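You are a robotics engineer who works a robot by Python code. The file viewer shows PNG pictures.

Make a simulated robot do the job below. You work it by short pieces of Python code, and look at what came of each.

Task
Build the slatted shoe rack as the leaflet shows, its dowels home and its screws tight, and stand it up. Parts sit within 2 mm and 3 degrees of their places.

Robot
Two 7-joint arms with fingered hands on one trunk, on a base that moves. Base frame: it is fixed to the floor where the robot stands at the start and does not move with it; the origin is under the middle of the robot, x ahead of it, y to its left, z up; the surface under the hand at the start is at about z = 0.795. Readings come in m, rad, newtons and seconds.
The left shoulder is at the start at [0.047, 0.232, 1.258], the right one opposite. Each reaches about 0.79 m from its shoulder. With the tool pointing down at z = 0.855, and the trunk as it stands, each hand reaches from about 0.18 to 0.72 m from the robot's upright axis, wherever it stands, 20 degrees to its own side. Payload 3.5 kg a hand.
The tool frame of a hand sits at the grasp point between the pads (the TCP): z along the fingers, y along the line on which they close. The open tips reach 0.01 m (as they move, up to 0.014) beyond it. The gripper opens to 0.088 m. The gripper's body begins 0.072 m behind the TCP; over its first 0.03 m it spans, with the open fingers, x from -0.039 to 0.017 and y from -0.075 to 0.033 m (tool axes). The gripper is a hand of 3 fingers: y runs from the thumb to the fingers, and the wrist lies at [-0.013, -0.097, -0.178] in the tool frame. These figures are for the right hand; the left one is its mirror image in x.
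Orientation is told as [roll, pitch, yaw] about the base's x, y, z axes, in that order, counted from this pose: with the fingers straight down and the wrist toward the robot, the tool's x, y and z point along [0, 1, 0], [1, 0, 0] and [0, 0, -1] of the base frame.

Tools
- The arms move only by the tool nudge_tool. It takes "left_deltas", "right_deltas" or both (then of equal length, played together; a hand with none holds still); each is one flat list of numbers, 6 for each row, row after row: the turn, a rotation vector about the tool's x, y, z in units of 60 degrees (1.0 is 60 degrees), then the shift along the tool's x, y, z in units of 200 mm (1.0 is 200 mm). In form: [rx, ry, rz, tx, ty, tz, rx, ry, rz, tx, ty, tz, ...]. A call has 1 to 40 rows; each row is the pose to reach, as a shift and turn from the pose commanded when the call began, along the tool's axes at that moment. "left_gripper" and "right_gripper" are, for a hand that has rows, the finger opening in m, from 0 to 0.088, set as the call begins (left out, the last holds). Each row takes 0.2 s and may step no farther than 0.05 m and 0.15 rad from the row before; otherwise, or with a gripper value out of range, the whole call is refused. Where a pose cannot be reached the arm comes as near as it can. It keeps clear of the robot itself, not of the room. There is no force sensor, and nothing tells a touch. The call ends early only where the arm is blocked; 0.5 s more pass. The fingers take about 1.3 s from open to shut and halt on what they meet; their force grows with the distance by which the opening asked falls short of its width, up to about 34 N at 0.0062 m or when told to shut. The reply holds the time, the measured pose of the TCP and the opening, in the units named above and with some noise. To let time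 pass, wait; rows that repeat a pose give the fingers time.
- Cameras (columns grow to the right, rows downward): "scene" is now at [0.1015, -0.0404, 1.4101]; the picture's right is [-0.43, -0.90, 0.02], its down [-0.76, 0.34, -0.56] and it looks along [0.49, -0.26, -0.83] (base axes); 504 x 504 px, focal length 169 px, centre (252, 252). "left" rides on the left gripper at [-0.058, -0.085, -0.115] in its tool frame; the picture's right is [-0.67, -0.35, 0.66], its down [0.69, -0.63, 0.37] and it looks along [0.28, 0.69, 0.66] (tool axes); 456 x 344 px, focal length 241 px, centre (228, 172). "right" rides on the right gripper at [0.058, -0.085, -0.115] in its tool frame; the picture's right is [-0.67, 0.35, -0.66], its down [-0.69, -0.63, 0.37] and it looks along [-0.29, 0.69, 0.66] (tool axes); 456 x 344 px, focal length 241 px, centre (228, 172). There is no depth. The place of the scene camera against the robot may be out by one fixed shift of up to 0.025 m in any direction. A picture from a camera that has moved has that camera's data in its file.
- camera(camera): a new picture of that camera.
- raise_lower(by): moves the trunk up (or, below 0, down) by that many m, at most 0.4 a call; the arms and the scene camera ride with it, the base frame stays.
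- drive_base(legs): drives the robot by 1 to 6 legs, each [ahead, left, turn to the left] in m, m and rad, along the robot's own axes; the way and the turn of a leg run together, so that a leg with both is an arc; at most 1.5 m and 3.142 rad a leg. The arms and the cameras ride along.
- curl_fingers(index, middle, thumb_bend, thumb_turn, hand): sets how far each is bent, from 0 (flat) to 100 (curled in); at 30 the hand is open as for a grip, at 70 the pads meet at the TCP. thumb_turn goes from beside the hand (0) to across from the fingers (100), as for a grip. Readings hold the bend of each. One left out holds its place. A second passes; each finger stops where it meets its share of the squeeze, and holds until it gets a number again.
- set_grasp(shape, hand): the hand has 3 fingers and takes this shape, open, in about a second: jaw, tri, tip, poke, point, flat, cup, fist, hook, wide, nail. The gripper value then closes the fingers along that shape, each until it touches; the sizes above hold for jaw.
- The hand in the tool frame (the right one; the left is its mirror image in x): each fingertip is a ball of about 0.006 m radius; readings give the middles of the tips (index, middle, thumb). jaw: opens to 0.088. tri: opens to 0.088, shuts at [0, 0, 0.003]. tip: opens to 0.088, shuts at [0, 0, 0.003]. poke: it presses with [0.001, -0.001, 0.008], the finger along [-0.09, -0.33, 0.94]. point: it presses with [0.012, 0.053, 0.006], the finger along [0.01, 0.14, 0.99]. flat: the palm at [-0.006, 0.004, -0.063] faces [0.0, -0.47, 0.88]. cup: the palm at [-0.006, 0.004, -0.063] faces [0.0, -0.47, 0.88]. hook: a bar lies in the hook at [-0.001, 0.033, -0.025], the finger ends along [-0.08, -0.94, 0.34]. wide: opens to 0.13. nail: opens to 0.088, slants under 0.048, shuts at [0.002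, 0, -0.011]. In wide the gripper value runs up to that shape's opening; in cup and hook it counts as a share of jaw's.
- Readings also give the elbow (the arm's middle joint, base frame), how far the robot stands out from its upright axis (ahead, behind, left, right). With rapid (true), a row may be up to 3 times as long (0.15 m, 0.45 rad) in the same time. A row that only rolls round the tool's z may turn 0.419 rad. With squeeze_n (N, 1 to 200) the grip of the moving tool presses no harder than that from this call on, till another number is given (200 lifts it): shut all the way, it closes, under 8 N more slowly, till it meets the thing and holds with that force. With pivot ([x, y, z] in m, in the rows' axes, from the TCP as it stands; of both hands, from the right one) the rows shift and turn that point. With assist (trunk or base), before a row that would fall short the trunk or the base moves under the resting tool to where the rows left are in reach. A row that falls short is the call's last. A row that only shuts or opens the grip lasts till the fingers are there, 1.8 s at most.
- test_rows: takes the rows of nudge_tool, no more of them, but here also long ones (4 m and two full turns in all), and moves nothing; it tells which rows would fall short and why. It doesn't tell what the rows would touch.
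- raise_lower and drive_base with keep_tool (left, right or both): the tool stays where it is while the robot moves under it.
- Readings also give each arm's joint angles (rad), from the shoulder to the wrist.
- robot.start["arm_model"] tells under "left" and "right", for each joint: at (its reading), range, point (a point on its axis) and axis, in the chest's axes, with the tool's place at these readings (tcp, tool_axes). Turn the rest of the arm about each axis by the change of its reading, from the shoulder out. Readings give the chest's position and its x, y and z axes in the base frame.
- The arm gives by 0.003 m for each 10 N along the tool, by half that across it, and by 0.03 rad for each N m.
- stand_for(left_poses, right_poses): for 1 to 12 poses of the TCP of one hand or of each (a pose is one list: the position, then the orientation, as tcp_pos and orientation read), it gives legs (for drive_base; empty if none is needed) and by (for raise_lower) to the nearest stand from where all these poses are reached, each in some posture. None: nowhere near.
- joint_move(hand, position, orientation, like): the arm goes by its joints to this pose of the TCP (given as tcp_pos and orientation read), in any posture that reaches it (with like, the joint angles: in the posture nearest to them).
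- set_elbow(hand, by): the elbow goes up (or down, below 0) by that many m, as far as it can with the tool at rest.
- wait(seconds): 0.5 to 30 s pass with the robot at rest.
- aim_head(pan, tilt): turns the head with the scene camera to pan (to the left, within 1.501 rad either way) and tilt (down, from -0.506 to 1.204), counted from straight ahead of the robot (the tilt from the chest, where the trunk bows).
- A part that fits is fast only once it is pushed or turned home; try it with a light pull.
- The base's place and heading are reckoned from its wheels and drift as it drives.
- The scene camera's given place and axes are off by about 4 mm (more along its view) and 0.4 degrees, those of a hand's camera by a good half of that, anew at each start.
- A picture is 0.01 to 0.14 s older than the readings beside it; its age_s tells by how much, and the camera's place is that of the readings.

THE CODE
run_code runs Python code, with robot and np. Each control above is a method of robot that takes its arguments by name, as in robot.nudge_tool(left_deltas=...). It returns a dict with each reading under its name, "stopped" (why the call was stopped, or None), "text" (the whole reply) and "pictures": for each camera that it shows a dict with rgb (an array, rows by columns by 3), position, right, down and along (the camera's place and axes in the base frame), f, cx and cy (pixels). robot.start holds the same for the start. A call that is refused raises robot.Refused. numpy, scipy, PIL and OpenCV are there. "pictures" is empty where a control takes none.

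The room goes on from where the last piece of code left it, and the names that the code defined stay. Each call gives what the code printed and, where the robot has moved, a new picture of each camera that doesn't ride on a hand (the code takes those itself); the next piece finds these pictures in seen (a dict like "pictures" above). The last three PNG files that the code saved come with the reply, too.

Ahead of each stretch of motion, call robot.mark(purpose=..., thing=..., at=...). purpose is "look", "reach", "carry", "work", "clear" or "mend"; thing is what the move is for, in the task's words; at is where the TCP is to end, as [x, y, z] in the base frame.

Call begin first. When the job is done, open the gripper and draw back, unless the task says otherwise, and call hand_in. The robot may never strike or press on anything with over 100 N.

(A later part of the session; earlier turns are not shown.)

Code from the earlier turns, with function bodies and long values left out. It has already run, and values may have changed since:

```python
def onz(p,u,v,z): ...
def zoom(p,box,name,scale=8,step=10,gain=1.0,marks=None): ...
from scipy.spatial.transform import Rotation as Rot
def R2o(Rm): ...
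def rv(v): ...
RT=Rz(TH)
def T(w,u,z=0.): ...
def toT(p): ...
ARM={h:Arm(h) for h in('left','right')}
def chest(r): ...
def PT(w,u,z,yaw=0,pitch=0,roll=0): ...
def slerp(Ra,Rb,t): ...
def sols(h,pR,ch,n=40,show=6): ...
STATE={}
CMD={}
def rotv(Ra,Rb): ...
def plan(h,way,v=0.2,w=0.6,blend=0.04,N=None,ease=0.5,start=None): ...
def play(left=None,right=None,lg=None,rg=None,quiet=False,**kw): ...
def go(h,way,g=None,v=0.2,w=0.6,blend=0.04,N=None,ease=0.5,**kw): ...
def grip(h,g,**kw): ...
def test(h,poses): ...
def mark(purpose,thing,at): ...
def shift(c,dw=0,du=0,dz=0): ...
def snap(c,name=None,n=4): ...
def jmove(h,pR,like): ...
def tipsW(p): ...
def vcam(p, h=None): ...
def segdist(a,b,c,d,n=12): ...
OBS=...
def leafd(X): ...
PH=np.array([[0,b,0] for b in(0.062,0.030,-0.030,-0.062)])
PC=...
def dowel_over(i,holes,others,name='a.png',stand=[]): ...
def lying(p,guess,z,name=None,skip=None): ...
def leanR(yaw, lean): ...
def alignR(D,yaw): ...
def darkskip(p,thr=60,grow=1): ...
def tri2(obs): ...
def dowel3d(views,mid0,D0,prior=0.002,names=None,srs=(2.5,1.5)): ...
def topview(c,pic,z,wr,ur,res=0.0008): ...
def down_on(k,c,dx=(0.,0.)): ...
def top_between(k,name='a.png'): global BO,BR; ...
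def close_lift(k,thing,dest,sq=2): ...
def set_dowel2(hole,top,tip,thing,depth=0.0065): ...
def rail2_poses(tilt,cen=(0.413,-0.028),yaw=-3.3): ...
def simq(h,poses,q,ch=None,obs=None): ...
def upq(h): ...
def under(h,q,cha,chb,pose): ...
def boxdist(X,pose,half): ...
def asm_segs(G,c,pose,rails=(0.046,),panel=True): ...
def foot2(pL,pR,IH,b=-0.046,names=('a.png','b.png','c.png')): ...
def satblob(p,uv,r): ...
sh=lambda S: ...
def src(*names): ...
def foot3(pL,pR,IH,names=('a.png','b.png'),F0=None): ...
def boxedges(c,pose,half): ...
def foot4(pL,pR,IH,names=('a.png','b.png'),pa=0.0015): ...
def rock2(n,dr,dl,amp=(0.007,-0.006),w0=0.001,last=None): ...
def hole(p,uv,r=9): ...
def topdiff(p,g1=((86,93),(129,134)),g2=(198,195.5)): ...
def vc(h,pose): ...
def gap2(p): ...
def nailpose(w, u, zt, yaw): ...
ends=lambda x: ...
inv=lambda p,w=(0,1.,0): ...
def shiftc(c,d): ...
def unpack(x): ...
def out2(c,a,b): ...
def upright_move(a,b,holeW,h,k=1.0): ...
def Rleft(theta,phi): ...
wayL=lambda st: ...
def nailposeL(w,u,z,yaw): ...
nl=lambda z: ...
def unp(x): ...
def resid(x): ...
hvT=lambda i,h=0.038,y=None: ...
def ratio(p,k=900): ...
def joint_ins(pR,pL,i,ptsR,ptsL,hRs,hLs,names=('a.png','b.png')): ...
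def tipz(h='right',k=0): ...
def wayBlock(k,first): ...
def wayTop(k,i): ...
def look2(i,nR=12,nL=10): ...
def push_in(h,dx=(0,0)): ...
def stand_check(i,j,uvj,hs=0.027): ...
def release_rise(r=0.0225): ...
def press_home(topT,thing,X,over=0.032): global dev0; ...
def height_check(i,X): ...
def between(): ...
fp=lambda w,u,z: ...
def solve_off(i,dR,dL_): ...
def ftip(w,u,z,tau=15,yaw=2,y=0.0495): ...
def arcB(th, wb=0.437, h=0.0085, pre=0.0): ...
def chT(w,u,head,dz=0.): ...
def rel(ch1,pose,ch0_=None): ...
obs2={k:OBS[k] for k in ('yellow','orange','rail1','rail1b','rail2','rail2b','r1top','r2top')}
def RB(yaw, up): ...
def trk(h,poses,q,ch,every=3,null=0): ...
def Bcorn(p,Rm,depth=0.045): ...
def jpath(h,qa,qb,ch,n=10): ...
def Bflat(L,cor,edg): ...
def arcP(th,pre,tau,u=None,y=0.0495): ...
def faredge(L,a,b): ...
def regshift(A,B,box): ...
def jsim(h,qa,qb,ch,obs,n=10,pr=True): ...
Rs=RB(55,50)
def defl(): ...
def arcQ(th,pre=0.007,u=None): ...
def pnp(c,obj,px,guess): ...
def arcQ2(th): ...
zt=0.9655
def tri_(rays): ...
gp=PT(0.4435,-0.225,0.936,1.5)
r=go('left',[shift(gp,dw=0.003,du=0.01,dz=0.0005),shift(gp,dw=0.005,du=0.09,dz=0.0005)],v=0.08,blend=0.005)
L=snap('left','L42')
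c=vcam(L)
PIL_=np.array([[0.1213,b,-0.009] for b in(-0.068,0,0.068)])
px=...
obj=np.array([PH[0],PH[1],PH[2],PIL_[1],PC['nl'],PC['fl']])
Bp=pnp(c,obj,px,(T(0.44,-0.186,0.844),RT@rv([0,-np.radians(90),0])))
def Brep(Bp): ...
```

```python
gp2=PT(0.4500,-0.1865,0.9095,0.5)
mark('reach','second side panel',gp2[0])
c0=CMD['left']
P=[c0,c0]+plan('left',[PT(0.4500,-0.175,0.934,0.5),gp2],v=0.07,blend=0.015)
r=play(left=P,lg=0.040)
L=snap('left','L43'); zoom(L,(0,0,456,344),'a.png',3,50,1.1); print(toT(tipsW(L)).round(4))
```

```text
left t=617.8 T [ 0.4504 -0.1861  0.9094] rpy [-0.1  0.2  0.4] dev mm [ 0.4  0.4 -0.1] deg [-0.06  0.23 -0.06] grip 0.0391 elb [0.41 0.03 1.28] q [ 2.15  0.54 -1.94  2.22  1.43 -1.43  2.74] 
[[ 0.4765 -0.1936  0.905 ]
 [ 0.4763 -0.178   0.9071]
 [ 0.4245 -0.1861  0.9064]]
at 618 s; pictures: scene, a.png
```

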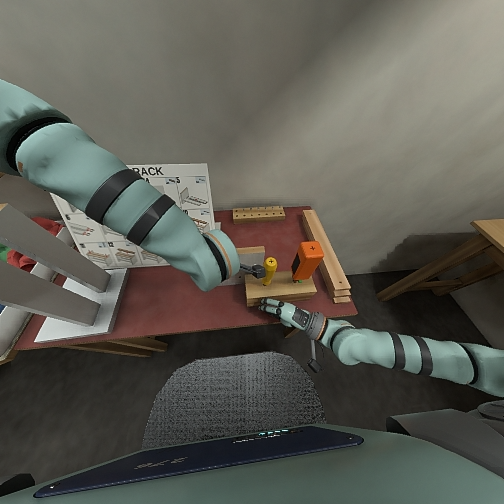

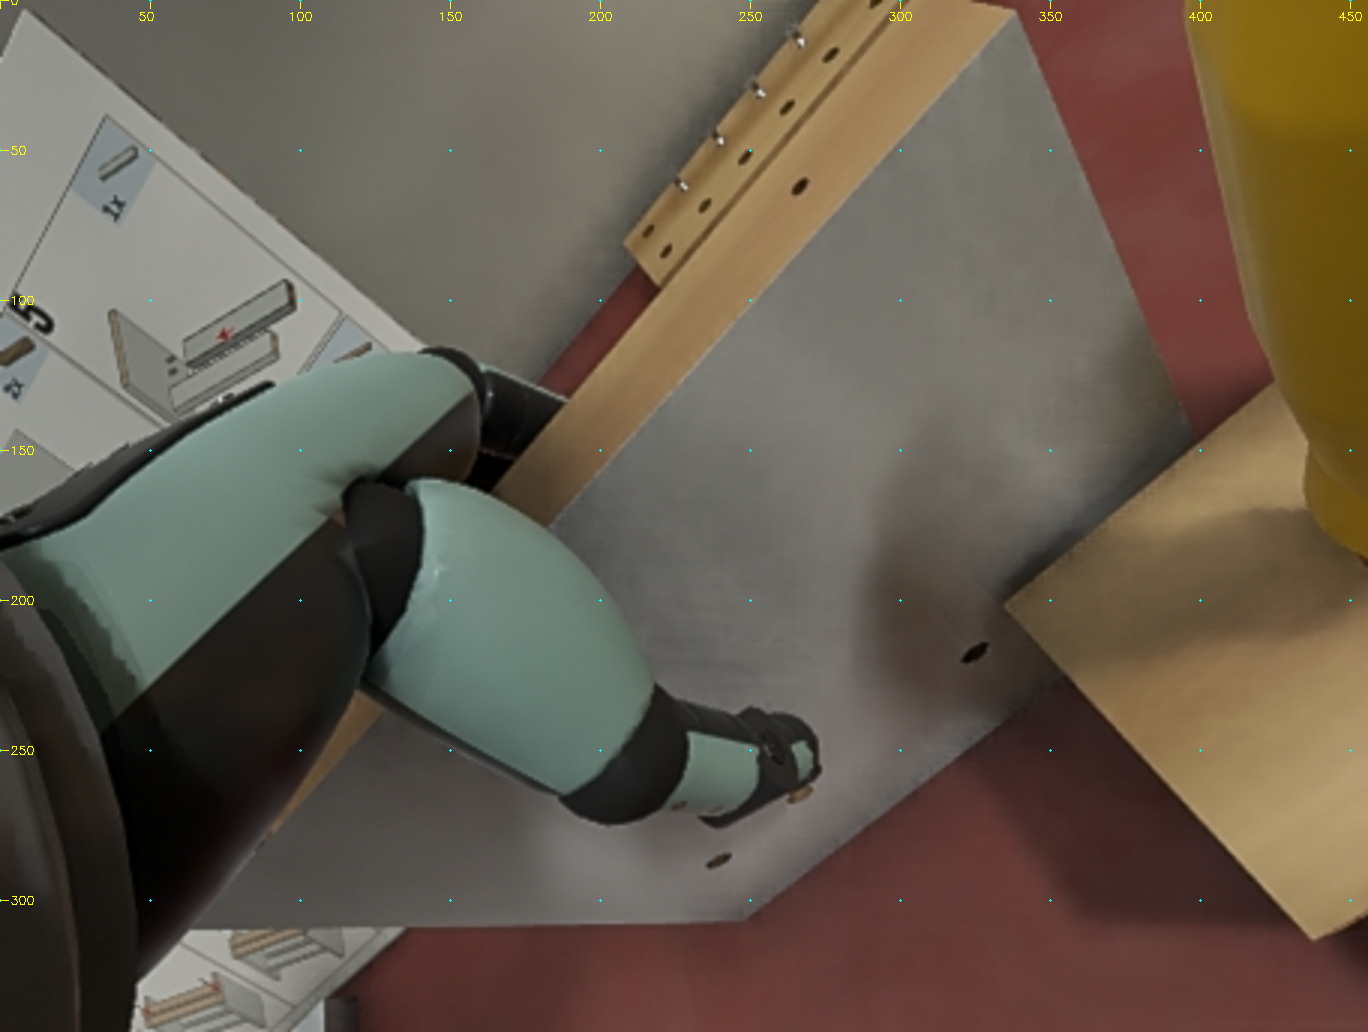

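```python
qL=np.array(STATE['left_joint angles']); qR=np.array(STATE['right_joint angles']); chn=chest(STATE)
pre=(T(0.45,-0.12,1.04),RB(-40,0))
wayL_=[PT(0.455,-0.165,0.925,0),PT(0.46,-0.13,0.98,-15),pre]
qa=trk('left',plan('left',wayL_,v=0.15),qL,chn,2,0.05)
lev=(T(0.425,0.015,1.28),RB(-88,92))
o_=sols('left',lev,chn,n=50,show=8)
for qb in [q for q in o_ if q[5]>0 and q[6]>0][:3]:
    print(qb.round(2),jsim('left',qa,qb,chn,obs2,pr=False)); jpath('left',qa,qb,chn,5)
```

```text
0 [ 0.451 -0.182  0.913] e0.000 [ 2.1   0.57 -1.89  2.22  1.44 -1.5   2.7 ] m0.30 elb [0.41 0.05 1.26] wr [ 0.35 -0.17  1.09]
   2 [ 0.457 -0.15   0.949] e0.000 [ 2.02  0.81 -1.76  2.32  1.43 -1.52  2.44] m0.19 elb [0.4  0.13 1.26] wr [ 0.36 -0.13  1.13]
   4 [ 0.457 -0.129  0.992] e0.000 [ 1.94  1.05 -1.57  2.39  1.47 -1.4   1.98] m0.13 elb [0.38 0.19 1.25] wr [ 0.37 -0.08  1.17]
   6 [ 0.452 -0.122  1.026] e0.000 [ 1.88  1.18 -1.42  2.38  1.59 -1.27  1.54] m0.13 elb [0.35 0.23 1.25] wr [ 0.38 -0.06  1.2 ]
   8 [ 0.45 -0.12  1.04] e0.000 [ 1.84  1.21 -1.33  2.37  1.68 -1.24  1.36] m0.14 elb [0.35 0.24 1.24] wr [ 0.38 -0.05  1.22]
   q [-0.42  2.13  0.44  2.03  0.73  1.7   0.39] marg 0.44 elb [0.19 0.31 1.27] wr [0.43 0.19 1.18]
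   q [ 0.46  1.47 -0.07  2.09  0.46  1.02  1.  ] marg 0.42 elb [0.2  0.34 1.11] wr [0.43 0.19 1.18]
   q [-0.38  2.14  0.39  2.03 -1.36 -1.72 -1.71] marg 0.42 elb [0.19 0.3  1.28] wr [0.43 0.19 1.18]
   q [ 0.51  0.98  0.21  2.09 -0.25  0.81  1.75] marg 0.42 elb [0.24 0.29 0.99] wr [0.43 0.19 1.18]
   q [ 0.56  1.67 -0.28  2.1  -1.87 -1.21 -1.7 ] marg 0.42 elb [0.19 0.34 1.17] wr [0.43 0.19 1.18]
   q [ 0.61  0.67  0.37  2.1  -0.83  0.93  2.2 ] marg 0.41 elb [0.28 0.22 0.94] wr [0.43 0.19 1.18]
   q [ 0.82  0.27  0.62  2.11  2.47 -1.36  0.08] marg 0.39 elb [0.33 0.11 0.92] wr [0.43 0.19 1.18]
   q [ 1.1   1.82 -0.94  2.13  0.67  1.4   0.59] marg 0.39 elb [0.19 0.33 1.22] wr [0.43 0.19 1.18]
[-0.42  2.13  0.44  2.03  0.73  1.7   0.39] {'yellow': 0.153, 'orange': 0.208, 'rail1': 0.019, 'rail1b': 0.021, 'rail2': 0.034, 'rail2b': 0.048, 'r1top': 0.027, 'r2top': 0.022, 'body': 0.129, 'leaf': 0.158}
  0.0 [ 0.45 -0.12  1.04] z [-0.  0. -1.] x [ 0.64  0.77 -0.  ] elb [0.35 0.24 1.24] B [ 0.39 -0.19  0.92] [ 0.51 -0.05  1.08]
  0.2 [ 0.492 -0.122  1.09 ] z [ 0.02 -0.56 -0.83] x [ 0.61  0.66 -0.43] elb [0.3  0.29 1.18] B [ 0.43 -0.25  0.95] [ 0.55 -0.03  1.17]
  0.4 [ 0.53  -0.052  1.156] z [ 0.25 -0.81 -0.53] x [ 0.67  0.54 -0.51] elb [0.23 0.33 1.16] B [ 0.46 -0.2   1.04] [0.63 0.04 1.23]
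  0.6 [0.519 0.016 1.216] z [ 0.41 -0.87 -0.28] x [ 0.8   0.49 -0.34] elb [0.17 0.34 1.19] B [ 0.42 -0.14  1.15] [0.65 0.1  1.26]
  0.8 [0.473 0.03  1.259] z [ 0.33 -0.94 -0.12] x [ 0.93  0.34 -0.11] elb [0.16 0.33 1.24] B [ 0.37 -0.12  1.23] [0.6  0.11 1.27]
  1.0 [0.425 0.015 1.28 ] z [ 0.03 -1.    0.03] x [1.   0.03 0.  ] elb [0.19 0.31 1.27] B [ 0.33 -0.11  1.28] [0.52 0.06 1.28]
[ 0.46  1.47 -0.07  2.09  0.46  1.02  1.  ] {'yellow': 0.142, 'orange': 0.198, 'rail1': 0.005, 'rail1b': 0.01, 'rail2': 0.034, 'rail2b': 0.048, 'r1top': 0.012, 'r2top': 0.022, 'body': 0.129, 'leaf': 0.168}
  0.0 [ 0.45 -0.12  1.04] z [-0.  0. -1.] x [ 0.64  0.77 -0.  ] elb [0.35 0.24 1.24] B [ 0.39 -0.19  0.92] [ 0.51 -0.05  1.08]
  0.2 [ 0.475 -0.164  1.093] z [ 0.02 -0.48 -0.88] x [ 0.67  0.66 -0.34] elb [0.34 0.26 1.2 ] B [ 0.41 -0.29  0.95] [ 0.54 -0.08  1.16]
  0.4 [ 0.499 -0.156  1.165] z [ 0.09 -0.8  -0.59] x [ 0.75  0.45 -0.49] elb [0.31 0.29 1.16] B [ 0.42 -0.3   1.04] [ 0.58 -0.08  1.24]
  0.6 [ 0.502 -0.107  1.229] z [ 0.15 -0.95 -0.29] x [ 0.86  0.27 -0.43] elb [0.28 0.31 1.13] B [ 0.41 -0.25  1.15] [ 0.6  -0.04  1.28]
  0.8 [ 0.476 -0.043  1.268] z [ 0.14 -0.99 -0.06] x [ 0.96  0.15 -0.24] elb [0.24 0.33 1.11] B [ 0.38 -0.18  1.24] [0.58 0.02 1.29]
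  1.0 [0.425 0.015 1.28 ] z [ 0.03 -1.    0.03] x [1.   0.03 0.  ] elb [0.2  0.34 1.11] B [ 0.33 -0.11  1.28] [0.52 0.06 1.28]
[ 0.51  0.98  0.21  2.09 -0.25  0.81  1.75] {'yellow': 0.136, 'orange': 0.183, 'rail1': -0.039, 'rail1b': -0.022, 'rail2': 0.021, 'rail2b': 0.046, 'r1top': -0.033, 'r2top': 0.014, 'body': 0.129, 'leaf': 0.168}
  0.0 [ 0.45 -0.12  1.04] z [-0.  0. -1.] x [ 0.64  0.77 -0.  ] elb [0.35 0.24 1.24] B [ 0.39 -0.19  0.92] [ 0.51 -0.05  1.08]
  0.2 [ 0.473 -0.197  1.118] z [ 0.08 -0.54 -0.84] x [ 0.7   0.63 -0.34] elb [0.36 0.24 1.19] B [ 0.4  -0.32  0.98] [ 0.55 -0.11  1.19]
  0.4 [ 0.48  -0.203  1.22 ] z [ 0.09 -0.88 -0.46] x [ 0.8   0.34 -0.49] elb [0.35 0.25 1.13] B [ 0.4  -0.35  1.12] [ 0.57 -0.13  1.29]
  0.6 [ 0.473 -0.145  1.295] z [ 0.05 -0.99 -0.09] x [ 0.91  0.09 -0.4 ] elb [0.33 0.27 1.08] B [ 0.38 -0.28  1.25] [ 0.57 -0.09  1.34]
  0.8 [ 0.451 -0.061  1.314] z [ 0.01 -1.    0.08] x [ 0.98 -0.   -0.18] elb [0.29 0.28 1.03] B [ 0.36 -0.19  1.29] [ 0.55 -0.02  1.34]
  1.0 [0.425 0.015 1.28 ] z [ 0.03 -1.    0.03] x [1.   0.03 0.  ] elb [0.24 0.29 0.99] B [ 0.33 -0.11  1.28] [0.52 0.06 1.28]
at 618 s; pictures: none, as the robot has not moved
```

```python
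def Bclear(h,qa,qb,ch,n=20):
    w={'tools':9,'leaf':9,'tower':9,'xz':0}
    g=np.array([[x,0,z] for x in np.linspace(-0.095,0.095,7) for z in np.linspace(-0.056,0.114,7)])
    for t in np.linspace(0,1,n+1):
        p_,Rm,_,_=ARM[h].fk(qa+(qb-qa)*t,ch); X=p_+g@Rm.T
        w['tools']=min(w['tools'],min(segdist(x,x,OBS[k][0],OBS[k][1])-OBS[k][2]-0.009 for x in X[::2] for k in('yellow','orange')))
        w['leaf']=min(w['leaf'],min(leafd(x) for x in X)); w['xz']=max(w['xz'],abs(Rm[2,0]))
    return {k:round(float(v),3) for k,v in w.items()}
for pre in [(T(0.45,-0.12,1.04),RB(-40,0)),(T(0.46,-0.13,1.10),RB(-35,10)),(T(0.46,-0.14,1.14),RB(-45,30))]:
    qa,w_,el=simq('left',plan('left',[PT(0.455,-0.165,0.925,0),PT(0.46,-0.14,0.99,-10),pre],v=0.15),qL,chn,obs2); print(toT(pre[0]),qa.round(2),el,min(v for k,v in w_.items() if k[0]=='r'))
    for zl in (1.27,1.31):
        lev=(T(0.425,0.015,zl),RB(-88,92))
        qb,e=ARM['left'].ik(*lev,chn,np.array([1.2,1.8,-1.05,2.13,0.67,1.4,0.59]))
        w_=jsim('left',qa,qb,chn,obs2,pr=False); print('    ',zl,qb.round(2),toT(ARM['left'].fk(qb,chn)[2][3]).round(2),min(v for k,v in w_.items() if k[0]=='r'),Bclear('left',qa,qb,chn))
```

```text
[ 0.45 -0.12  1.04] [ 2.24  1.22 -1.79  2.37  1.6  -0.92  1.34] [0.32 0.22 1.31] 0.125
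     1.27 [ 1.18  1.82 -1.06  2.13  0.65  1.43  0.55] [0.19 0.33 1.22] 0.012 {'tools': 0.008, 'leaf': 0.074, 'tower': 9.0, 'xz': 0.418}
     1.31 [ 1.25  1.84 -1.02  2.11  0.72  1.35  0.67] [0.18 0.33 1.23] 0.05 {'tools': 0.008, 'leaf': 0.075, 'tower': 9.0, 'xz': 0.432}
[ 0.46 -0.13  1.1 ] [ 2.34  1.27 -1.73  2.39  1.54 -0.97  1.51] [0.3  0.22 1.33] 0.132
     1.27 [ 1.18  1.82 -1.06  2.13  0.65  1.43  0.55] [0.19 0.33 1.22] 0.012 {'tools': 0.03, 'leaf': 0.09, 'tower': 9.0, 'xz': 0.4}
     1.31 [ 1.25  1.84 -1.02  2.11  0.72  1.35  0.67] [0.18 0.33 1.23] 0.051 {'tools': 0.032, 'leaf': 0.092, 'tower': 9.0, 'xz': 0.416}
[ 0.46 -0.14  1.14] [ 2.26  1.44 -1.7   2.49  1.   -0.7   1.62] [0.28 0.26 1.3 ] 0.131
     1.27 [ 1.18  1.82 -1.06  2.13  0.65  1.43  0.55] [0.19 0.33 1.22] 0.012 {'tools': 0.063, 'leaf': 0.086, 'tower': 9.0, 'xz': 0.251}
     1.31 [ 1.25  1.84 -1.02  2.11  0.72  1.35  0.67] [0.18 0.33 1.23] 0.051 {'tools': 0.064, 'leaf': 0.086, 'tower': 9.0, 'xz': 0.266}
at 618 s; pictures: none, as the robot has not moved
```

```python
mark('carry','second side panel',T(0.425,0.255,1.10))
r=grip('left',0.0,squeeze_n=30); print(r['left_fingertips'])
pre=(T(0.46,-0.11,1.12),RB(-38,12))
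PL=plan('left',[PT(0.454,-0.175,0.925,0),PT(0.46,-0.13,0.99,-10),pre],v=0.14,blend=0.03)
PR=plan('right',[(T(0.335,-0.29,0.835),Rs),(T(0.32,-0.36,0.875),Rs)],N=len(PL))
r=play(left=PL,right=PR)
L=snap('left','L44'); zoom(L,(0,0,456,344),'a.png',3,50,1.1); print(r['left_fingertips'])
```

```text
left t=619.3 T [ 0.4506 -0.1861  0.9092] rpy [-0.1  0.2  0.4] dev mm [ 0.6  0.4 -0.3] deg [-0.06  0.23 -0.06] grip 0.0136 elb [0.41 0.03 1.28] q [ 2.15  0.54 -1.94  2.22  1.43 -1.43  2.74] 
[[-0.0073, 0.0116, 0.0024], [0.0072, 0.0112, 0.0036], [0.0003, -0.0137, 0.002]]
left t=622.7 T [ 0.4613 -0.1073  1.1199] rpy [ -0.1 -12.  -37.9] dev mm [ 1.3  2.7 -0.1] deg [-0.06  0.01  0.1 ] grip 0.0087 elb [0.28 0.25 1.32] q [ 2.33  1.41 -1.7   2.41  1.63 -0.92  1.31] 
right t=622.7 T [ 0.3205 -0.3604  0.8744] rpy [  0.1 -50.1  54.7] dev mm [ 0.5 -0.4 -0.6] deg [ 0.1   0.02 -0.21] grip 0.0134 elb [ 0.13 -0.73  1.1 ] q [ 0.11  1.57 -1.09  2.44  0.88  0.74 -0.61] 
[[-0.0073, 0.0119, 0.0043], [0.0089, 0.0065, 0.0004], [-0.0084, -0.0139, 0.0015]]
at 623 s; pictures: scene, a.png
```

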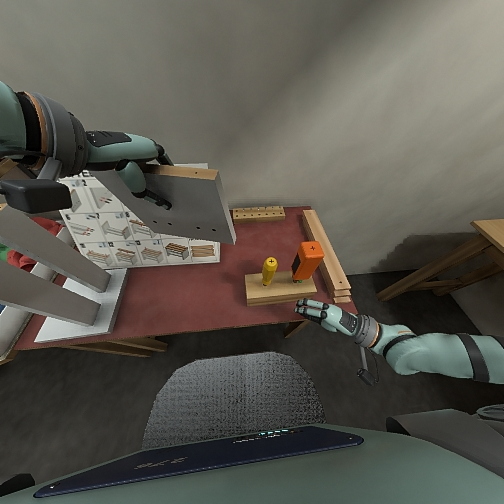

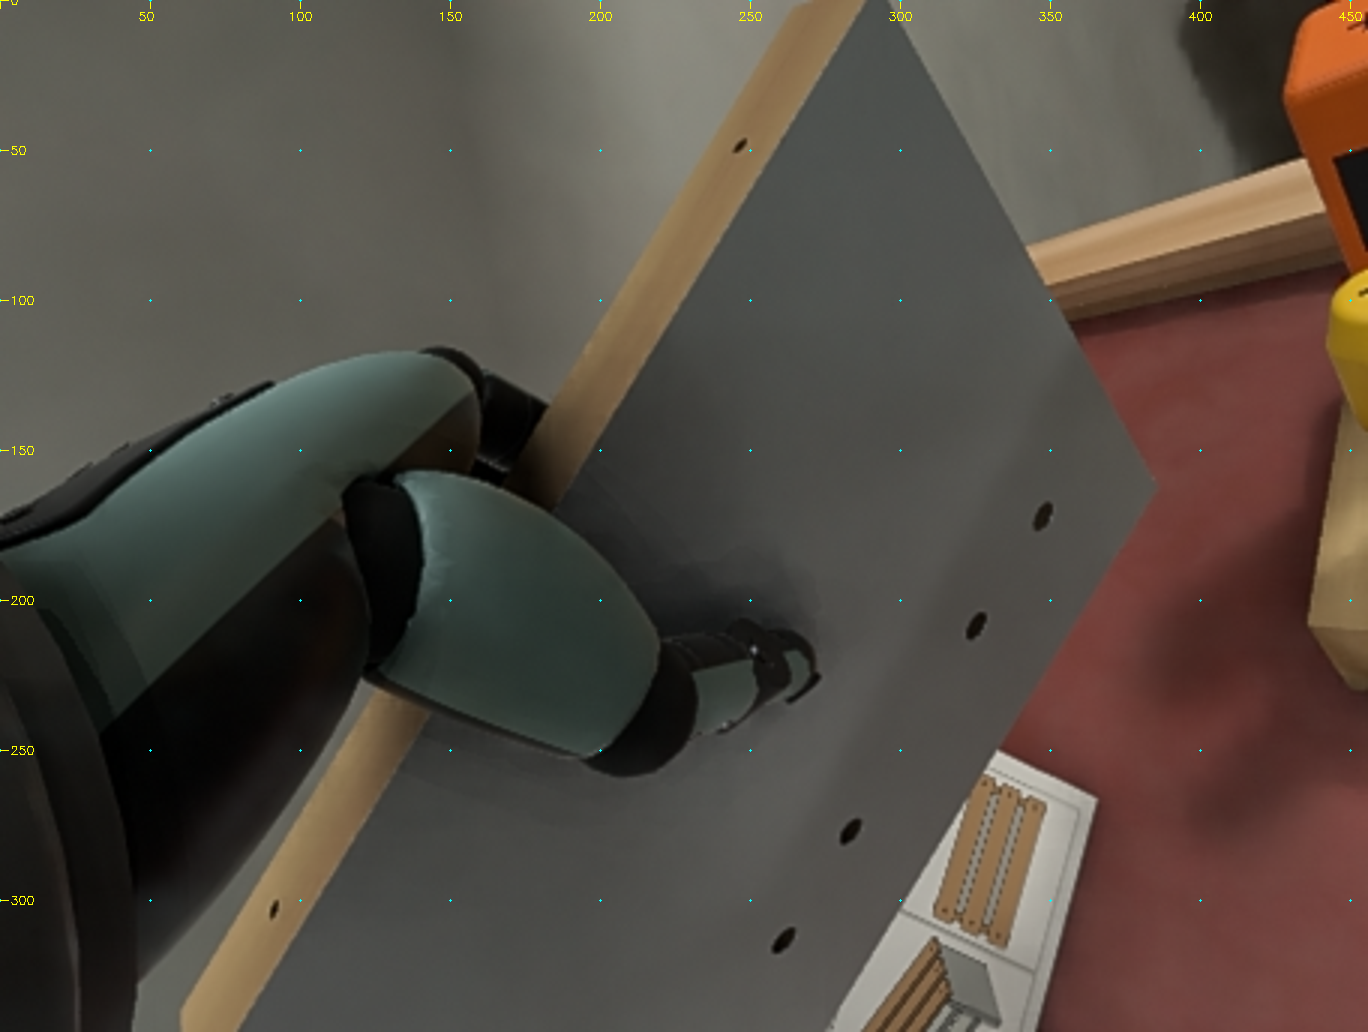

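```python
def Binhand(L,uvs,guess=None,extra=[],r=8):
    c=vcam(L); obj=[PH[i] for i,uv in enumerate(uvs) if uv is not None]+[e[0] for e in extra]
    px=[hole(L,uv,r) for uv in uvs if uv is not None]+[e[1] for e in extra]
    t,Rt=c['tool']
    G=guess or (np.array([0,-0.009,0.065]),np.array([[0,1,0],[0,0,-1],[-1,0,0]],float))
    Bp=pnp(c,np.array(obj),np.array(px,float),(t+Rt@G[0],Rt@G[1]))
    Bt=(Rt.T@(Bp[0]-t),Rt.T@Bp[1]); R0_=np.array([[0,1,0],[0,0,-1],[-1,0,0]],float)
    print('B in tool',Bt[0].round(4),'rot (tool xyz) deg',np.degrees(Rot.from_matrix(Bt[1]@R0_.T).as_rotvec()).round(1))
    print('tips in B',((L['tips']-Bt[0])@Bt[1]).round(4).tolist()); Brep(Bp)
    return Bp,Bt
Bp,Bt=Binhand(L,[(261.3,313.3),(283.5,277),(325.5,208.5),(347.7,172)],extra=[(PIL_[0],hole(L,(246.7,48.7),5)),(PIL_[2],hole(L,(91.5,303),5)),(PC['nr'],(386,163))])
print(STATE['left_bend'])
```

```text
pnp res 0.42 sd mm [0.1 0.1 0.1]
B in tool [-0.0053 -0.0132  0.0647] rot (tool xyz) deg [  1.8   1.4 -20.7]
tips in B [[0.0613, -0.009, -0.0212], [0.0647, 0.0082, -0.0218], [0.0632, -0.0008, 0.0033]]
org [ 0.4585 -0.1119  1.0539] up [-0.15   0.093  0.984] row [ 0.295  0.954 -0.045] n [-0.944  0.284 -0.17 ]
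[64.0, 70.0, 63.0, 96.0]
at 623 s; pictures: none, as the robot has not moved
```

```python
mark('mend','second side panel',CMD['left'][0])
r=grip('left',0.0,squeeze_n=17); print(r['left_fingertips'],r['left_bend'])
L=snap('left','L45'); zoom(L,(0,0,456,344),'a.png',3,50,1.4)
```

```text
left t=623.4 T [ 0.4612 -0.1073  1.1199] rpy [ -0.1 -12.  -37.9] dev mm [ 1.2  2.7 -0.1] deg [-0.06  0.01  0.1 ] grip 0.0097 elb [0.28 0.25 1.32] q [ 2.33  1.41 -1.7   2.41  1.63 -0.92  1.31] 
[[-0.0085, 0.0104, 0.0032], [0.0071, 0.0135, 0.003], [0.0011, -0.0129, 0.0024]] [66.0, 64.0, 63.0, 100.0]
at 623 s; pictures: scene, a.png
```

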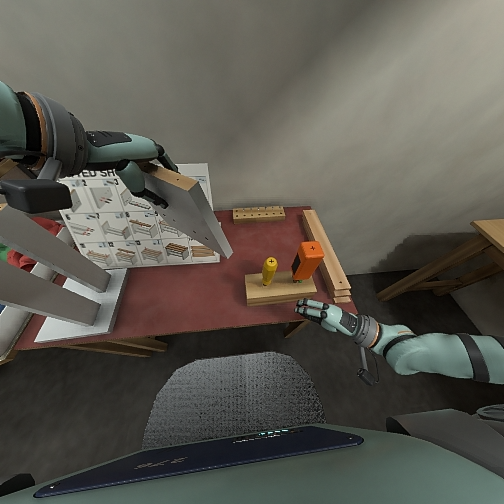

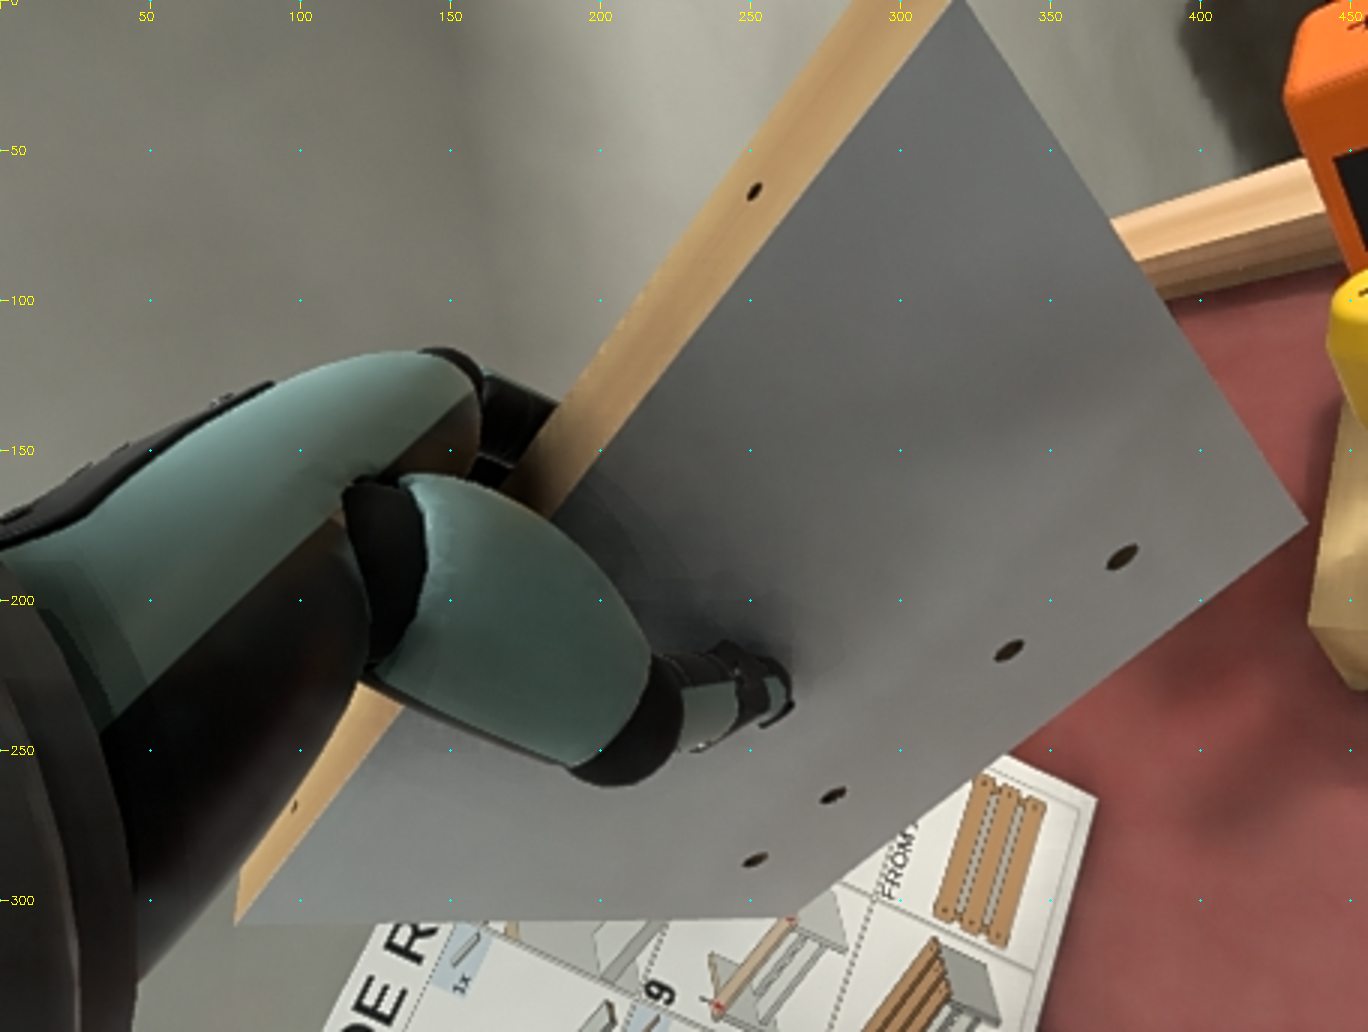

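```python
Bp,Bt=Binhand(L,[(251.7,286.5),(277.7,265),(336.5,216.7),(374,185.7)],extra=[(PIL_[0],hole(L,(251.7,63.7),5)),(PC['nr'],(436,174)),(PC['fl'],(78,308.5))])
qa=np.array(STATE['left_joint angles']); chn=chest(STATE)
lev=(T(0.425,0.015,1.31),RB(-88,95))
qb,e=ARM['left'].ik(*lev,chn,np.array([1.25,1.84,-1.02,2.11,0.72,1.35,0.67]))
w_=jsim('left',qa,qb,chn,obs2,pr=True); print(qb.round(2),w_,Bclear('left',qa,qb,chn))
```

```text
pnp res 0.38 sd mm [0.1 0.1 0.2]
B in tool [-0.0061 -0.0132  0.065 ] rot (tool xyz) deg [ 2.2 -5.3  1.3]
tips in B [[0.0622, -0.0076, -0.0213], [0.064, 0.0079, -0.0241], [0.0629, 0.0014, 0.0022]]
org [ 0.458  -0.1126  1.0536] up [-0.076  0.177  0.981] row [ 0.642  0.762 -0.088] n [-0.763  0.623 -0.172]
  0.0 [ 0.458 -0.106  1.122] z [ 0.17 -0.13 -0.98] elb [0.27 0.26 1.32] wr [ 0.36 -0.01  1.27]
  0.1 [ 0.464 -0.126  1.137] z [ 0.15 -0.33 -0.93] elb [0.27 0.27 1.3 ] wr [0.38 0.   1.27]
  0.2 [ 0.47  -0.137  1.159] z [ 0.15 -0.51 -0.85] elb [0.27 0.28 1.28] wr [0.39 0.02 1.26]
  0.3 [ 0.476 -0.139  1.184] z [ 0.15 -0.65 -0.74] elb [0.27 0.29 1.27] wr [0.4  0.04 1.25]
  0.4 [ 0.479 -0.132  1.21 ] z [ 0.15 -0.77 -0.61] elb [0.26 0.3  1.25] wr [0.41 0.06 1.25]
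  0.5 [ 0.48  -0.117  1.235] z [ 0.16 -0.86 -0.48] elb [0.25 0.31 1.24] wr [0.42 0.08 1.24]
  0.6 [ 0.477 -0.097  1.258] z [ 0.15 -0.93 -0.35] elb [0.24 0.32 1.23] wr [0.43 0.1  1.23]
  0.7 [ 0.469 -0.071  1.276] z [ 0.14 -0.97 -0.22] elb [0.23 0.32 1.23] wr [0.43 0.12 1.22]
  0.8 [ 0.458 -0.044  1.291] z [ 0.12 -0.99 -0.1 ] elb [0.21 0.33 1.22] wr [0.43 0.14 1.21]
  0.9 [ 0.443 -0.014  1.302] z [ 0.08 -1.    0.  ] elb [0.2  0.33 1.22] wr [0.43 0.16 1.2 ]
  1.0 [0.425 0.015 1.31 ] z [ 0.03 -1.    0.09] elb [0.19 0.33 1.22] wr [0.43 0.18 1.2 ]
[ 1.24  1.82 -1.02  2.13  0.76  1.38  0.61] {'yellow': 0.205, 'orange': 0.248, 'rail1': 0.055, 'rail1b': 0.047, 'rail2': 0.055, 'rail2b': 0.066, 'r1top': 0.054, 'r2top': 0.042, 'body': 0.117, 'leaf': 0.209} {'tools': 0.063, 'leaf': 0.096, 'tower': 9.0, 'xz': 0.347}
at 623 s; pictures: none, as the robot has not moved
```

```python
mark('carry','second side panel',T(0.425,0.255,1.10))
r=jmove('left',lev,qb); print(r['left_fingertips'],r['left_bend'])
L=snap('left','L46'); zoom(L,(0,0,456,344),'a.png',3,50,1.4)
```

```text
Traceback (most recent call last):
  File "code358", line 2, in <module>
    r=jmove('left',lev,qb); print(r['left_fingertips'],r['left_bend'])
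  File "code16", line 3, in jmove
    r=upd(robot.joint_move(hand=h,position=[float(a) for a in pR[0]],orientation=[float(a) for a in R2o(pR[1])],like=[float(a) for a in like])); CMD[h]=pR; show(h); return r
          ~~~~~~~~~~~~~~~~^^^^^^^^^^^^^^^^^^^^^^^^^^^^^^^^^^^^^^^^^^^^^^^^^^^^^^^^^^^^^^^^^^^^^^^^^^^^^^^^^^^^^^^^^^^^^^^^^^^^^^^^^^^^^^^^^^^^
Refused: it found no way there; nothing moved
at 623 s; pictures: scene
```

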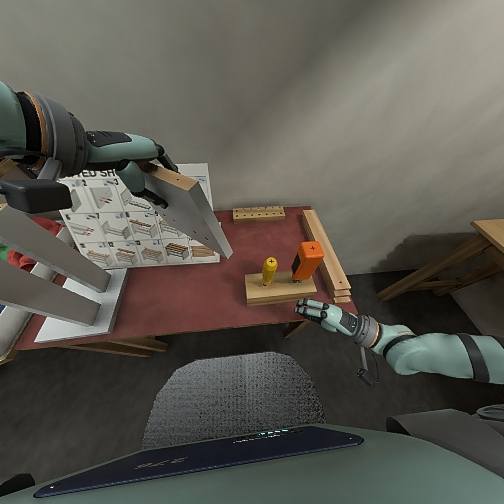

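```python
print(R2o(lev[1]))
def sf(h,poses):
    r=robot.stand_for(**{h+'_poses':[[float(a) for a in list(p)+list(R2o(Rm))] for p,Rm in poses]}); return r['text'][:300] if isinstance(r,dict) else r
for tg in [lev,(T(0.425,0.015,1.27),RB(-88,88)),(T(0.48,-0.03,1.27),RB(-65,80)),(T(0.48,-0.08,1.25),RB(-70,60))]:
    print(toT(tg[0])); test('left',[tg]); print(sf('left',[tg]))
```

```text
[ 3.14159265 -1.48352986  1.30899694]
[0.425 0.015 1.31 ]
every row is in reach
left fingertips at the last pose, as now bent (base frame): [[0.401, -0.109, 1.32], [0.417, -0.113, 1.323], [0.411, -0.112, 1.297]]
legs: []
by: 0.0
[0.425 0.015 1.27 ]
every row is in reach
left fingertips at the last pose, as now bent (base frame): [[0.401, -0.11, 1.28], [0.416, -0.114, 1.283], [0.411, -0.111, 1.257]]
legs: []
by: 0.0
[ 0.48 -0.03  1.27]
every row is in reach
left fingertips at the last pose, as now bent (base frame): [[0.442, -0.174, 1.279], [0.458, -0.172, 1.282], [0.451, -0.168, 1.256]]
legs: []
by: 0.0
[ 0.48 -0.08  1.25]
every row is in reach
left fingertips at the last pose, as now bent (base frame): [[0.427, -0.224, 1.257], [0.443, -0.225, 1.259], [0.436, -0.211, 1.237]]
legs: []
by: 0.0
at 623 s; pictures: scene
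```

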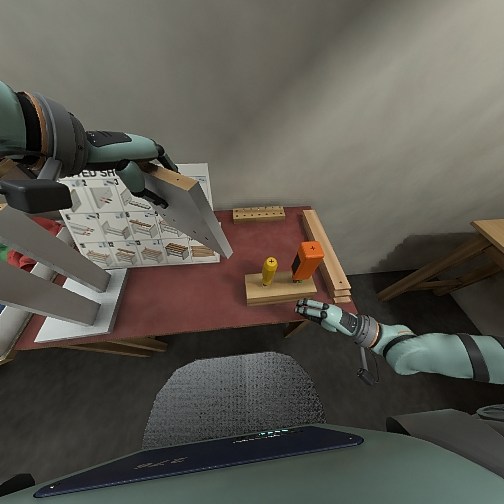

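```python
way=[(T(0.465,-0.09,1.19),RB(-52,35)),(T(0.46,-0.05,1.26),RB(-68,62)),(T(0.425,0.015,1.31),RB(-88,92))]
P=plan('left',way,v=0.12,w=0.5); print(len(P)); test('left',P)
q=trk('left',P,qa,chn,2,0); print()
P2=plan('left',[way[-1]],v=0.12,w=0.5); q=trk('left',P2,qa,chn,2,0)
```

```text
19
every row is in reach
left fingertips at the last pose, as now bent (base frame): [[0.401, -0.109, 1.32], [0.417, -0.113, 1.323], [0.411, -0.112, 1.297]]
   0 [ 0.46  -0.109  1.123] e0.000 [ 2.33  1.41 -1.69  2.4   1.62 -0.9   1.3 ] m0.11 elb [0.28 0.26 1.32] wr [ 0.36 -0.02  1.27]
   2 [ 0.462 -0.103  1.146] e0.000 [ 2.28  1.52 -1.65  2.42  1.56 -0.75  1.16] m0.09 elb [0.25 0.28 1.3 ] wr [0.36 0.01 1.28]
   4 [ 0.464 -0.094  1.175] e0.000 [ 2.23  1.65 -1.61  2.42  1.54 -0.52  0.92] m0.09 elb [0.23 0.3  1.28] wr [0.36 0.05 1.28]
   6 [ 0.464 -0.082  1.203] e0.000 [ 2.18  1.76 -1.61  2.4   1.76 -0.26  0.46] m0.11 elb [0.2  0.32 1.27] wr [0.37 0.08 1.28]
   8 [ 0.462 -0.068  1.229] e0.000 [ 1.47  1.81 -0.9   2.34  2.84 -0.19 -0.69] m0.02 elb [0.19 0.33 1.24] wr [0.38 0.11 1.27]
   10 [ 0.459 -0.052  1.253] e0.000 [ 0.72  1.58 -0.08  2.24  2.84 -0.35 -0.7 ] m0.02 elb [0.21 0.34 1.16] wr [0.39 0.14 1.26]
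   12 [ 0.451 -0.034  1.272] e0.000 [ 0.62  1.33  0.1   2.18  2.84 -0.51 -0.68] m0.02 elb [0.23 0.33 1.09] wr [0.4  0.16 1.24]
   14 [ 0.44  -0.013  1.288] e0.000 [ 0.61  1.08  0.21  2.14  2.84 -0.67 -0.6 ] m0.02 elb [0.25 0.3  1.03] wr [0.42 0.18 1.23]
   16 [0.429 0.007 1.304] e0.000 [ 0.65  0.86  0.3   2.1   2.84 -0.8  -0.51] m0.02 elb [0.28 0.26 0.98] wr [0.43 0.19 1.21]
   18 [0.425 0.015 1.31 ] e0.000 [ 0.67  0.77  0.34  2.08  2.84 -0.84 -0.47] m0.02 elb [0.29 0.24 0.97] wr [0.43 0.19 1.21]

   0 [ 0.46  -0.109  1.122] e0.000 [ 2.32  1.41 -1.69  2.4   1.62 -0.9   1.3 ] m0.11 elb [0.28 0.26 1.32] wr [ 0.36 -0.01  1.27]
   2 [ 0.456 -0.097  1.14 ] e0.000 [ 2.27  1.56 -1.66  2.44  1.58 -0.73  1.15] m0.07 elb [0.25 0.28 1.3 ] wr [0.36 0.02 1.27]
   4 [ 0.452 -0.082  1.163] e0.000 [ 2.2   1.72 -1.64  2.46  1.63 -0.48  0.86] m0.06 elb [0.21 0.31 1.27] wr [0.36 0.06 1.27]
   6 [ 0.448 -0.067  1.186] e0.000 [ 2.13  1.85 -1.63  2.44  2.09 -0.24  0.19] m0.07 elb [0.18 0.32 1.25] wr [0.36 0.1  1.26]
   8 [ 0.444 -0.051  1.209] e0.145 [ 2.6   1.93 -2.18  2.37  2.84 -0.28 -1.08] m0.02 elb [0.16 0.33 1.25] wr [0.37 0.13 1.26]
   10 [ 0.439 -0.036  1.232] e0.237 [ 2.95  2.02 -2.55  2.21  2.84 -0.55 -1.24] m0.02 elb [0.15 0.34 1.22] wr [0.39 0.18 1.26]
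   12 [ 0.435 -0.021  1.255] e0.245 [ 2.95  2.21 -2.55  2.13  2.84 -0.75 -1.07] m0.02 elb [0.13 0.34 1.16] wr [0.38 0.23 1.23]
   14 [ 0.431 -0.006  1.279] e0.228 [ 2.95  2.53 -2.55  2.15  2.84 -0.86 -0.79] m0.02 elb [0.1  0.33 1.08] wr [0.36 0.27 1.17]
   16 [0.427 0.009 1.301] e0.330 [ 2.95  2.55 -2.55  2.03  2.84 -1.14 -0.73] m0.02 elb [0.1  0.33 1.07] wr [0.37 0.3  1.16]
   18 [0.425 0.015 1.31 ] e0.378 [ 2.95  2.55 -2.55  1.98  2.84 -1.27 -0.68] m0.02 elb [0.1  0.33 1.07] wr [0.37 0.31 1.16]
at 623 s; pictures: scene
```

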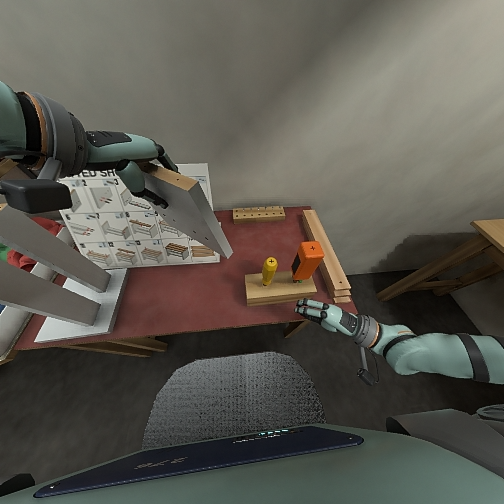

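```python
qb,e=ARM['left'].ik(T(0.425,0.015,1.31),RB(-88,92),chn,qb)
def jrows(h,qa,qb,ch,ts,start,end):
    pa,Ra,_,_=ARM[h].fk(qa,ch); pb,Rb,_,_=ARM[h].fk(qb,ch); out=[]
    for t in ts:
        p_,Rm,_,_=ARM[h].fk(qa+(qb-qa)*t,ch)
        out.append((p_+(1-t)*(start[0]-pa)+t*(end[0]-pb),Rm@slerp(Ra.T@start[1],Rb.T@end[1],t)))
    return out
lev=(T(0.425,0.015,1.31),RB(-88,92))
ts=np.linspace(0,1,21)[1:]
JP=jrows('left',qa,qb,chn,ts,CMD['left'],lev)
q=trk('left',JP,qa,chn,2,0); test('left',JP)
print(max(np.linalg.norm(rotv(a[1],b[1])) for a,b in zip(JP,JP[1:])))
```

```text
0 [ 0.464 -0.12   1.128] e0.000 [ 2.28  1.42 -1.67  2.38  1.58 -0.8   1.28] m0.13 elb [0.28 0.26 1.31] wr [ 0.37 -0.01  1.27]
   2 [ 0.471 -0.135  1.148] e0.000 [ 2.19  1.46 -1.62  2.36  1.48 -0.57  1.22] m0.16 elb [0.28 0.27 1.29] wr [0.38 0.01 1.27]
   4 [ 0.478 -0.14   1.173] e0.000 [ 2.1   1.51 -1.57  2.33  1.38 -0.33  1.17] m0.19 elb [0.27 0.28 1.28] wr [0.4  0.02 1.26]
   6 [ 0.483 -0.136  1.199] e0.000 [ 1.99  1.55 -1.51  2.3   1.25 -0.11  1.14] m0.21 elb [0.26 0.29 1.27] wr [0.41 0.04 1.25]
   8 [ 0.485 -0.124  1.225] e0.000 [ 1.8   1.59 -1.34  2.27  1.16  0.08  1.09] m0.24 elb [0.26 0.3  1.25] wr [0.42 0.07 1.25]
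   10 [ 0.483 -0.105  1.249] e0.000 [ 1.69  1.64 -1.27  2.24  1.12  0.31  0.98] m0.27 elb [0.24 0.31 1.24] wr [0.42 0.09 1.24]
   12 [ 0.478 -0.082  1.269] e0.000 [ 1.62  1.68 -1.24  2.22  1.04  0.55  0.89] m0.30 elb [0.23 0.32 1.23] wr [0.43 0.11 1.23]
   14 [ 0.467 -0.055  1.286] e0.000 [ 1.56  1.73 -1.23  2.19  0.95  0.79  0.82] m0.33 elb [0.22 0.32 1.23] wr [0.43 0.13 1.22]
   16 [ 0.453 -0.027  1.298] e0.000 [ 1.51  1.78 -1.22  2.16  0.86  1.02  0.75] m0.35 elb [0.2  0.33 1.23] wr [0.43 0.16 1.22]
   18 [4.350e-01 1.000e-03 1.307e+00] e0.000 [ 1.46  1.83 -1.22  2.13  0.77  1.25  0.68] m0.38 elb [0.19 0.33 1.23] wr [0.43 0.18 1.21]
   19 [0.425 0.015 1.31 ] e0.000 [ 1.44  1.85 -1.22  2.12  0.72  1.37  0.65] m0.39 elb [0.18 0.33 1.23] wr [0.43 0.19 1.21]
every row is in reach
left fingertips at the last pose, as now bent (base frame): [[0.401, -0.109, 1.32], [0.417, -0.113, 1.323], [0.411, -0.112, 1.297]]
0.10318863922792529
at 623 s; pictures: scene
```

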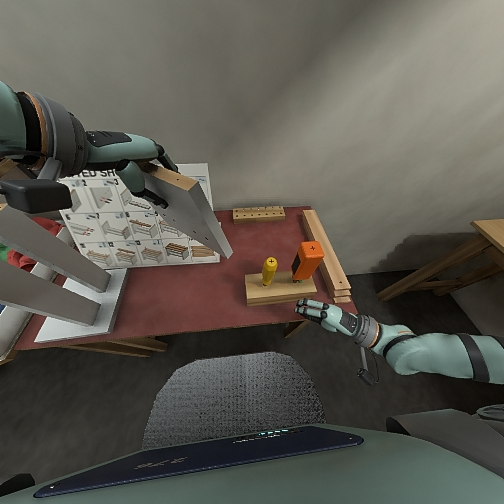

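```python
r=play(left=JP[:11]); print(r['left_fingertips'],r['left_bend'])
L=snap('left','L46'); zoom(L,(0,0,456,344),'a.png',3,50,1.4)
```

```text
left t=626.8 T [ 0.4837 -0.105   1.2481] rpy [-37.4 -58.  -37.5] dev mm [ 0.2  0.5 -0.9] deg [-0.06  0.2  -0.21] grip 0.0112 elb [0.24 0.31 1.25] q [ 1.84  1.66 -1.44  2.26  1.13  0.36  0.95] 
[[-0.0078, 0.0111, 0.0027], [0.0066, 0.0113, 0.0027], [-0.0006, -0.0141, 0.0023]] [65.0, 66.0, 63.0, 100.0]
at 627 s; pictures: scene, a.png
```

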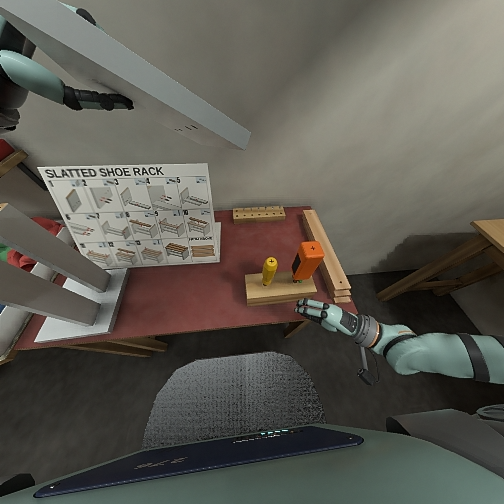

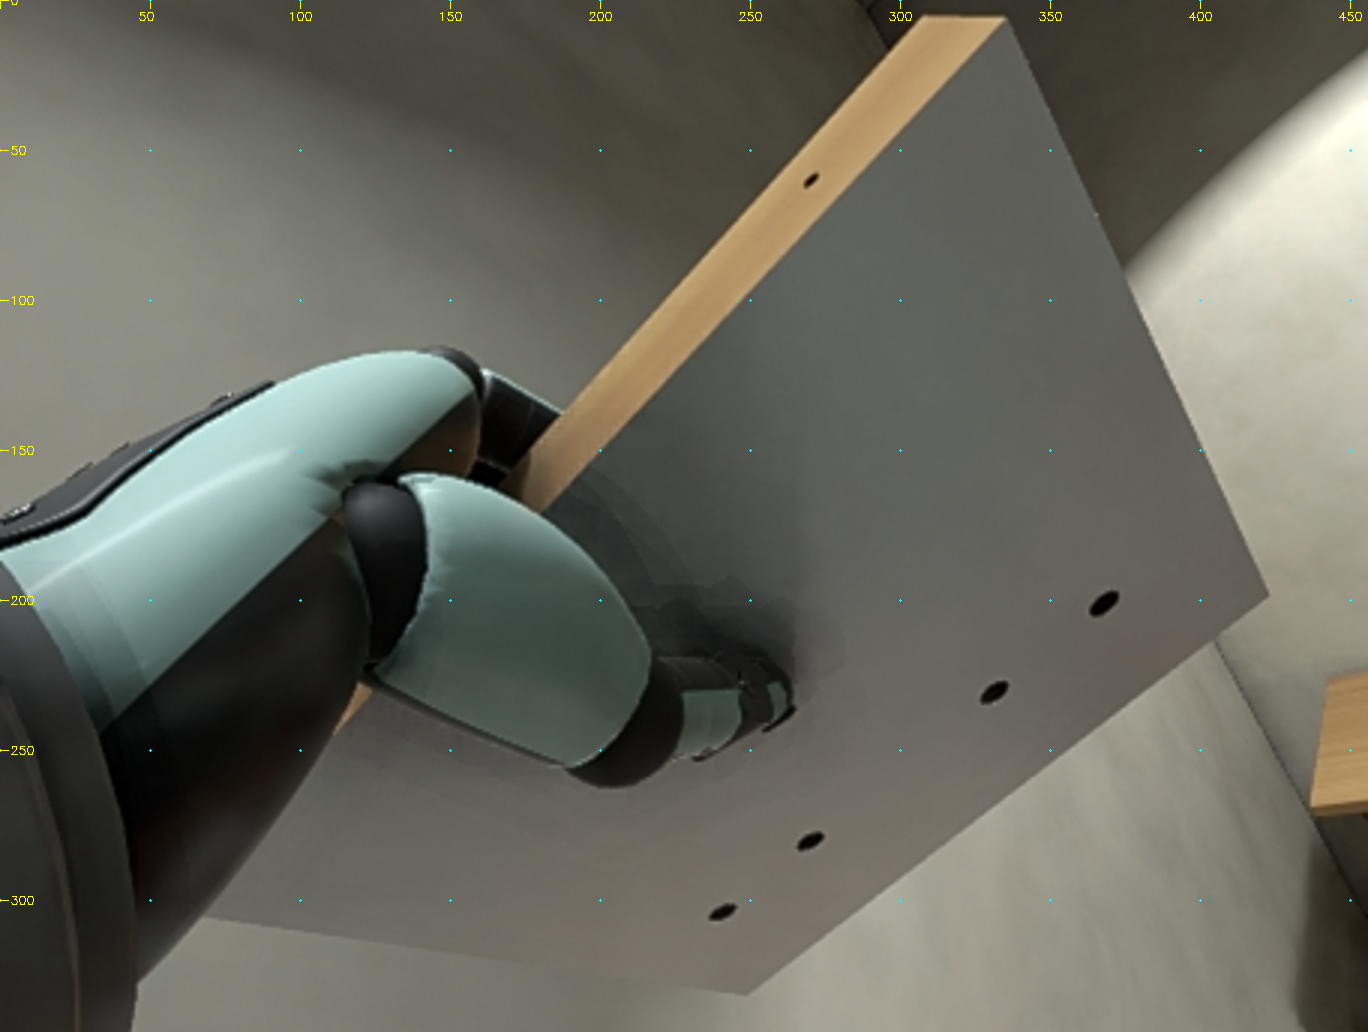

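```python
Bp,Bt=Binhand(L,[(240.7,304),(270,280.3),(331.3,230.7),(368,201)],extra=[(PIL_[0],hole(L,(270.3,60),5)),(PC['nr'],(423,198)),(PC['fr'],(335,5.7)),(PC['nl'],(249,331.7))])
r=play(left=JP[11:]); print(r['left_fingertips'],r['left_bend'])
L=snap('left','L47'); zoom(L,(0,0,456,344),'a.png',3,50,1.4)
```

```text
pnp res 0.28 sd mm [0.1 0.2 0.1]
B in tool [ 0.0035 -0.019   0.0642] rot (tool xyz) deg [ 7.   3.1 -2.5]
tips in B [[0.0652, -0.009, -0.0219], [0.0645, 0.0053, -0.0228], [0.0622, -0.0008, 0.0028]]
org [ 0.4894 -0.155   1.2038] up [-0.157  0.828  0.538] row [ 0.864  0.379 -0.332] n [-0.479  0.412 -0.775]
left t=629.1 T [0.4246 0.0165 1.3106] rpy [-178.2  -88.2   90.2] dev mm [-0.4  1.5  0.6] deg [0.23 0.06 0.03] grip 0.0112 elb [0.18 0.33 1.23] q [ 1.58  1.87 -1.37  2.13  0.7   1.39  0.65] 
[[-0.0081, 0.0095, 0.0027], [0.0066, 0.0113, 0.0027], [-0.0006, -0.0141, 0.0023]] [66.0, 66.0, 63.0, 100.0]
at 629 s; pictures: scene, a.png
```

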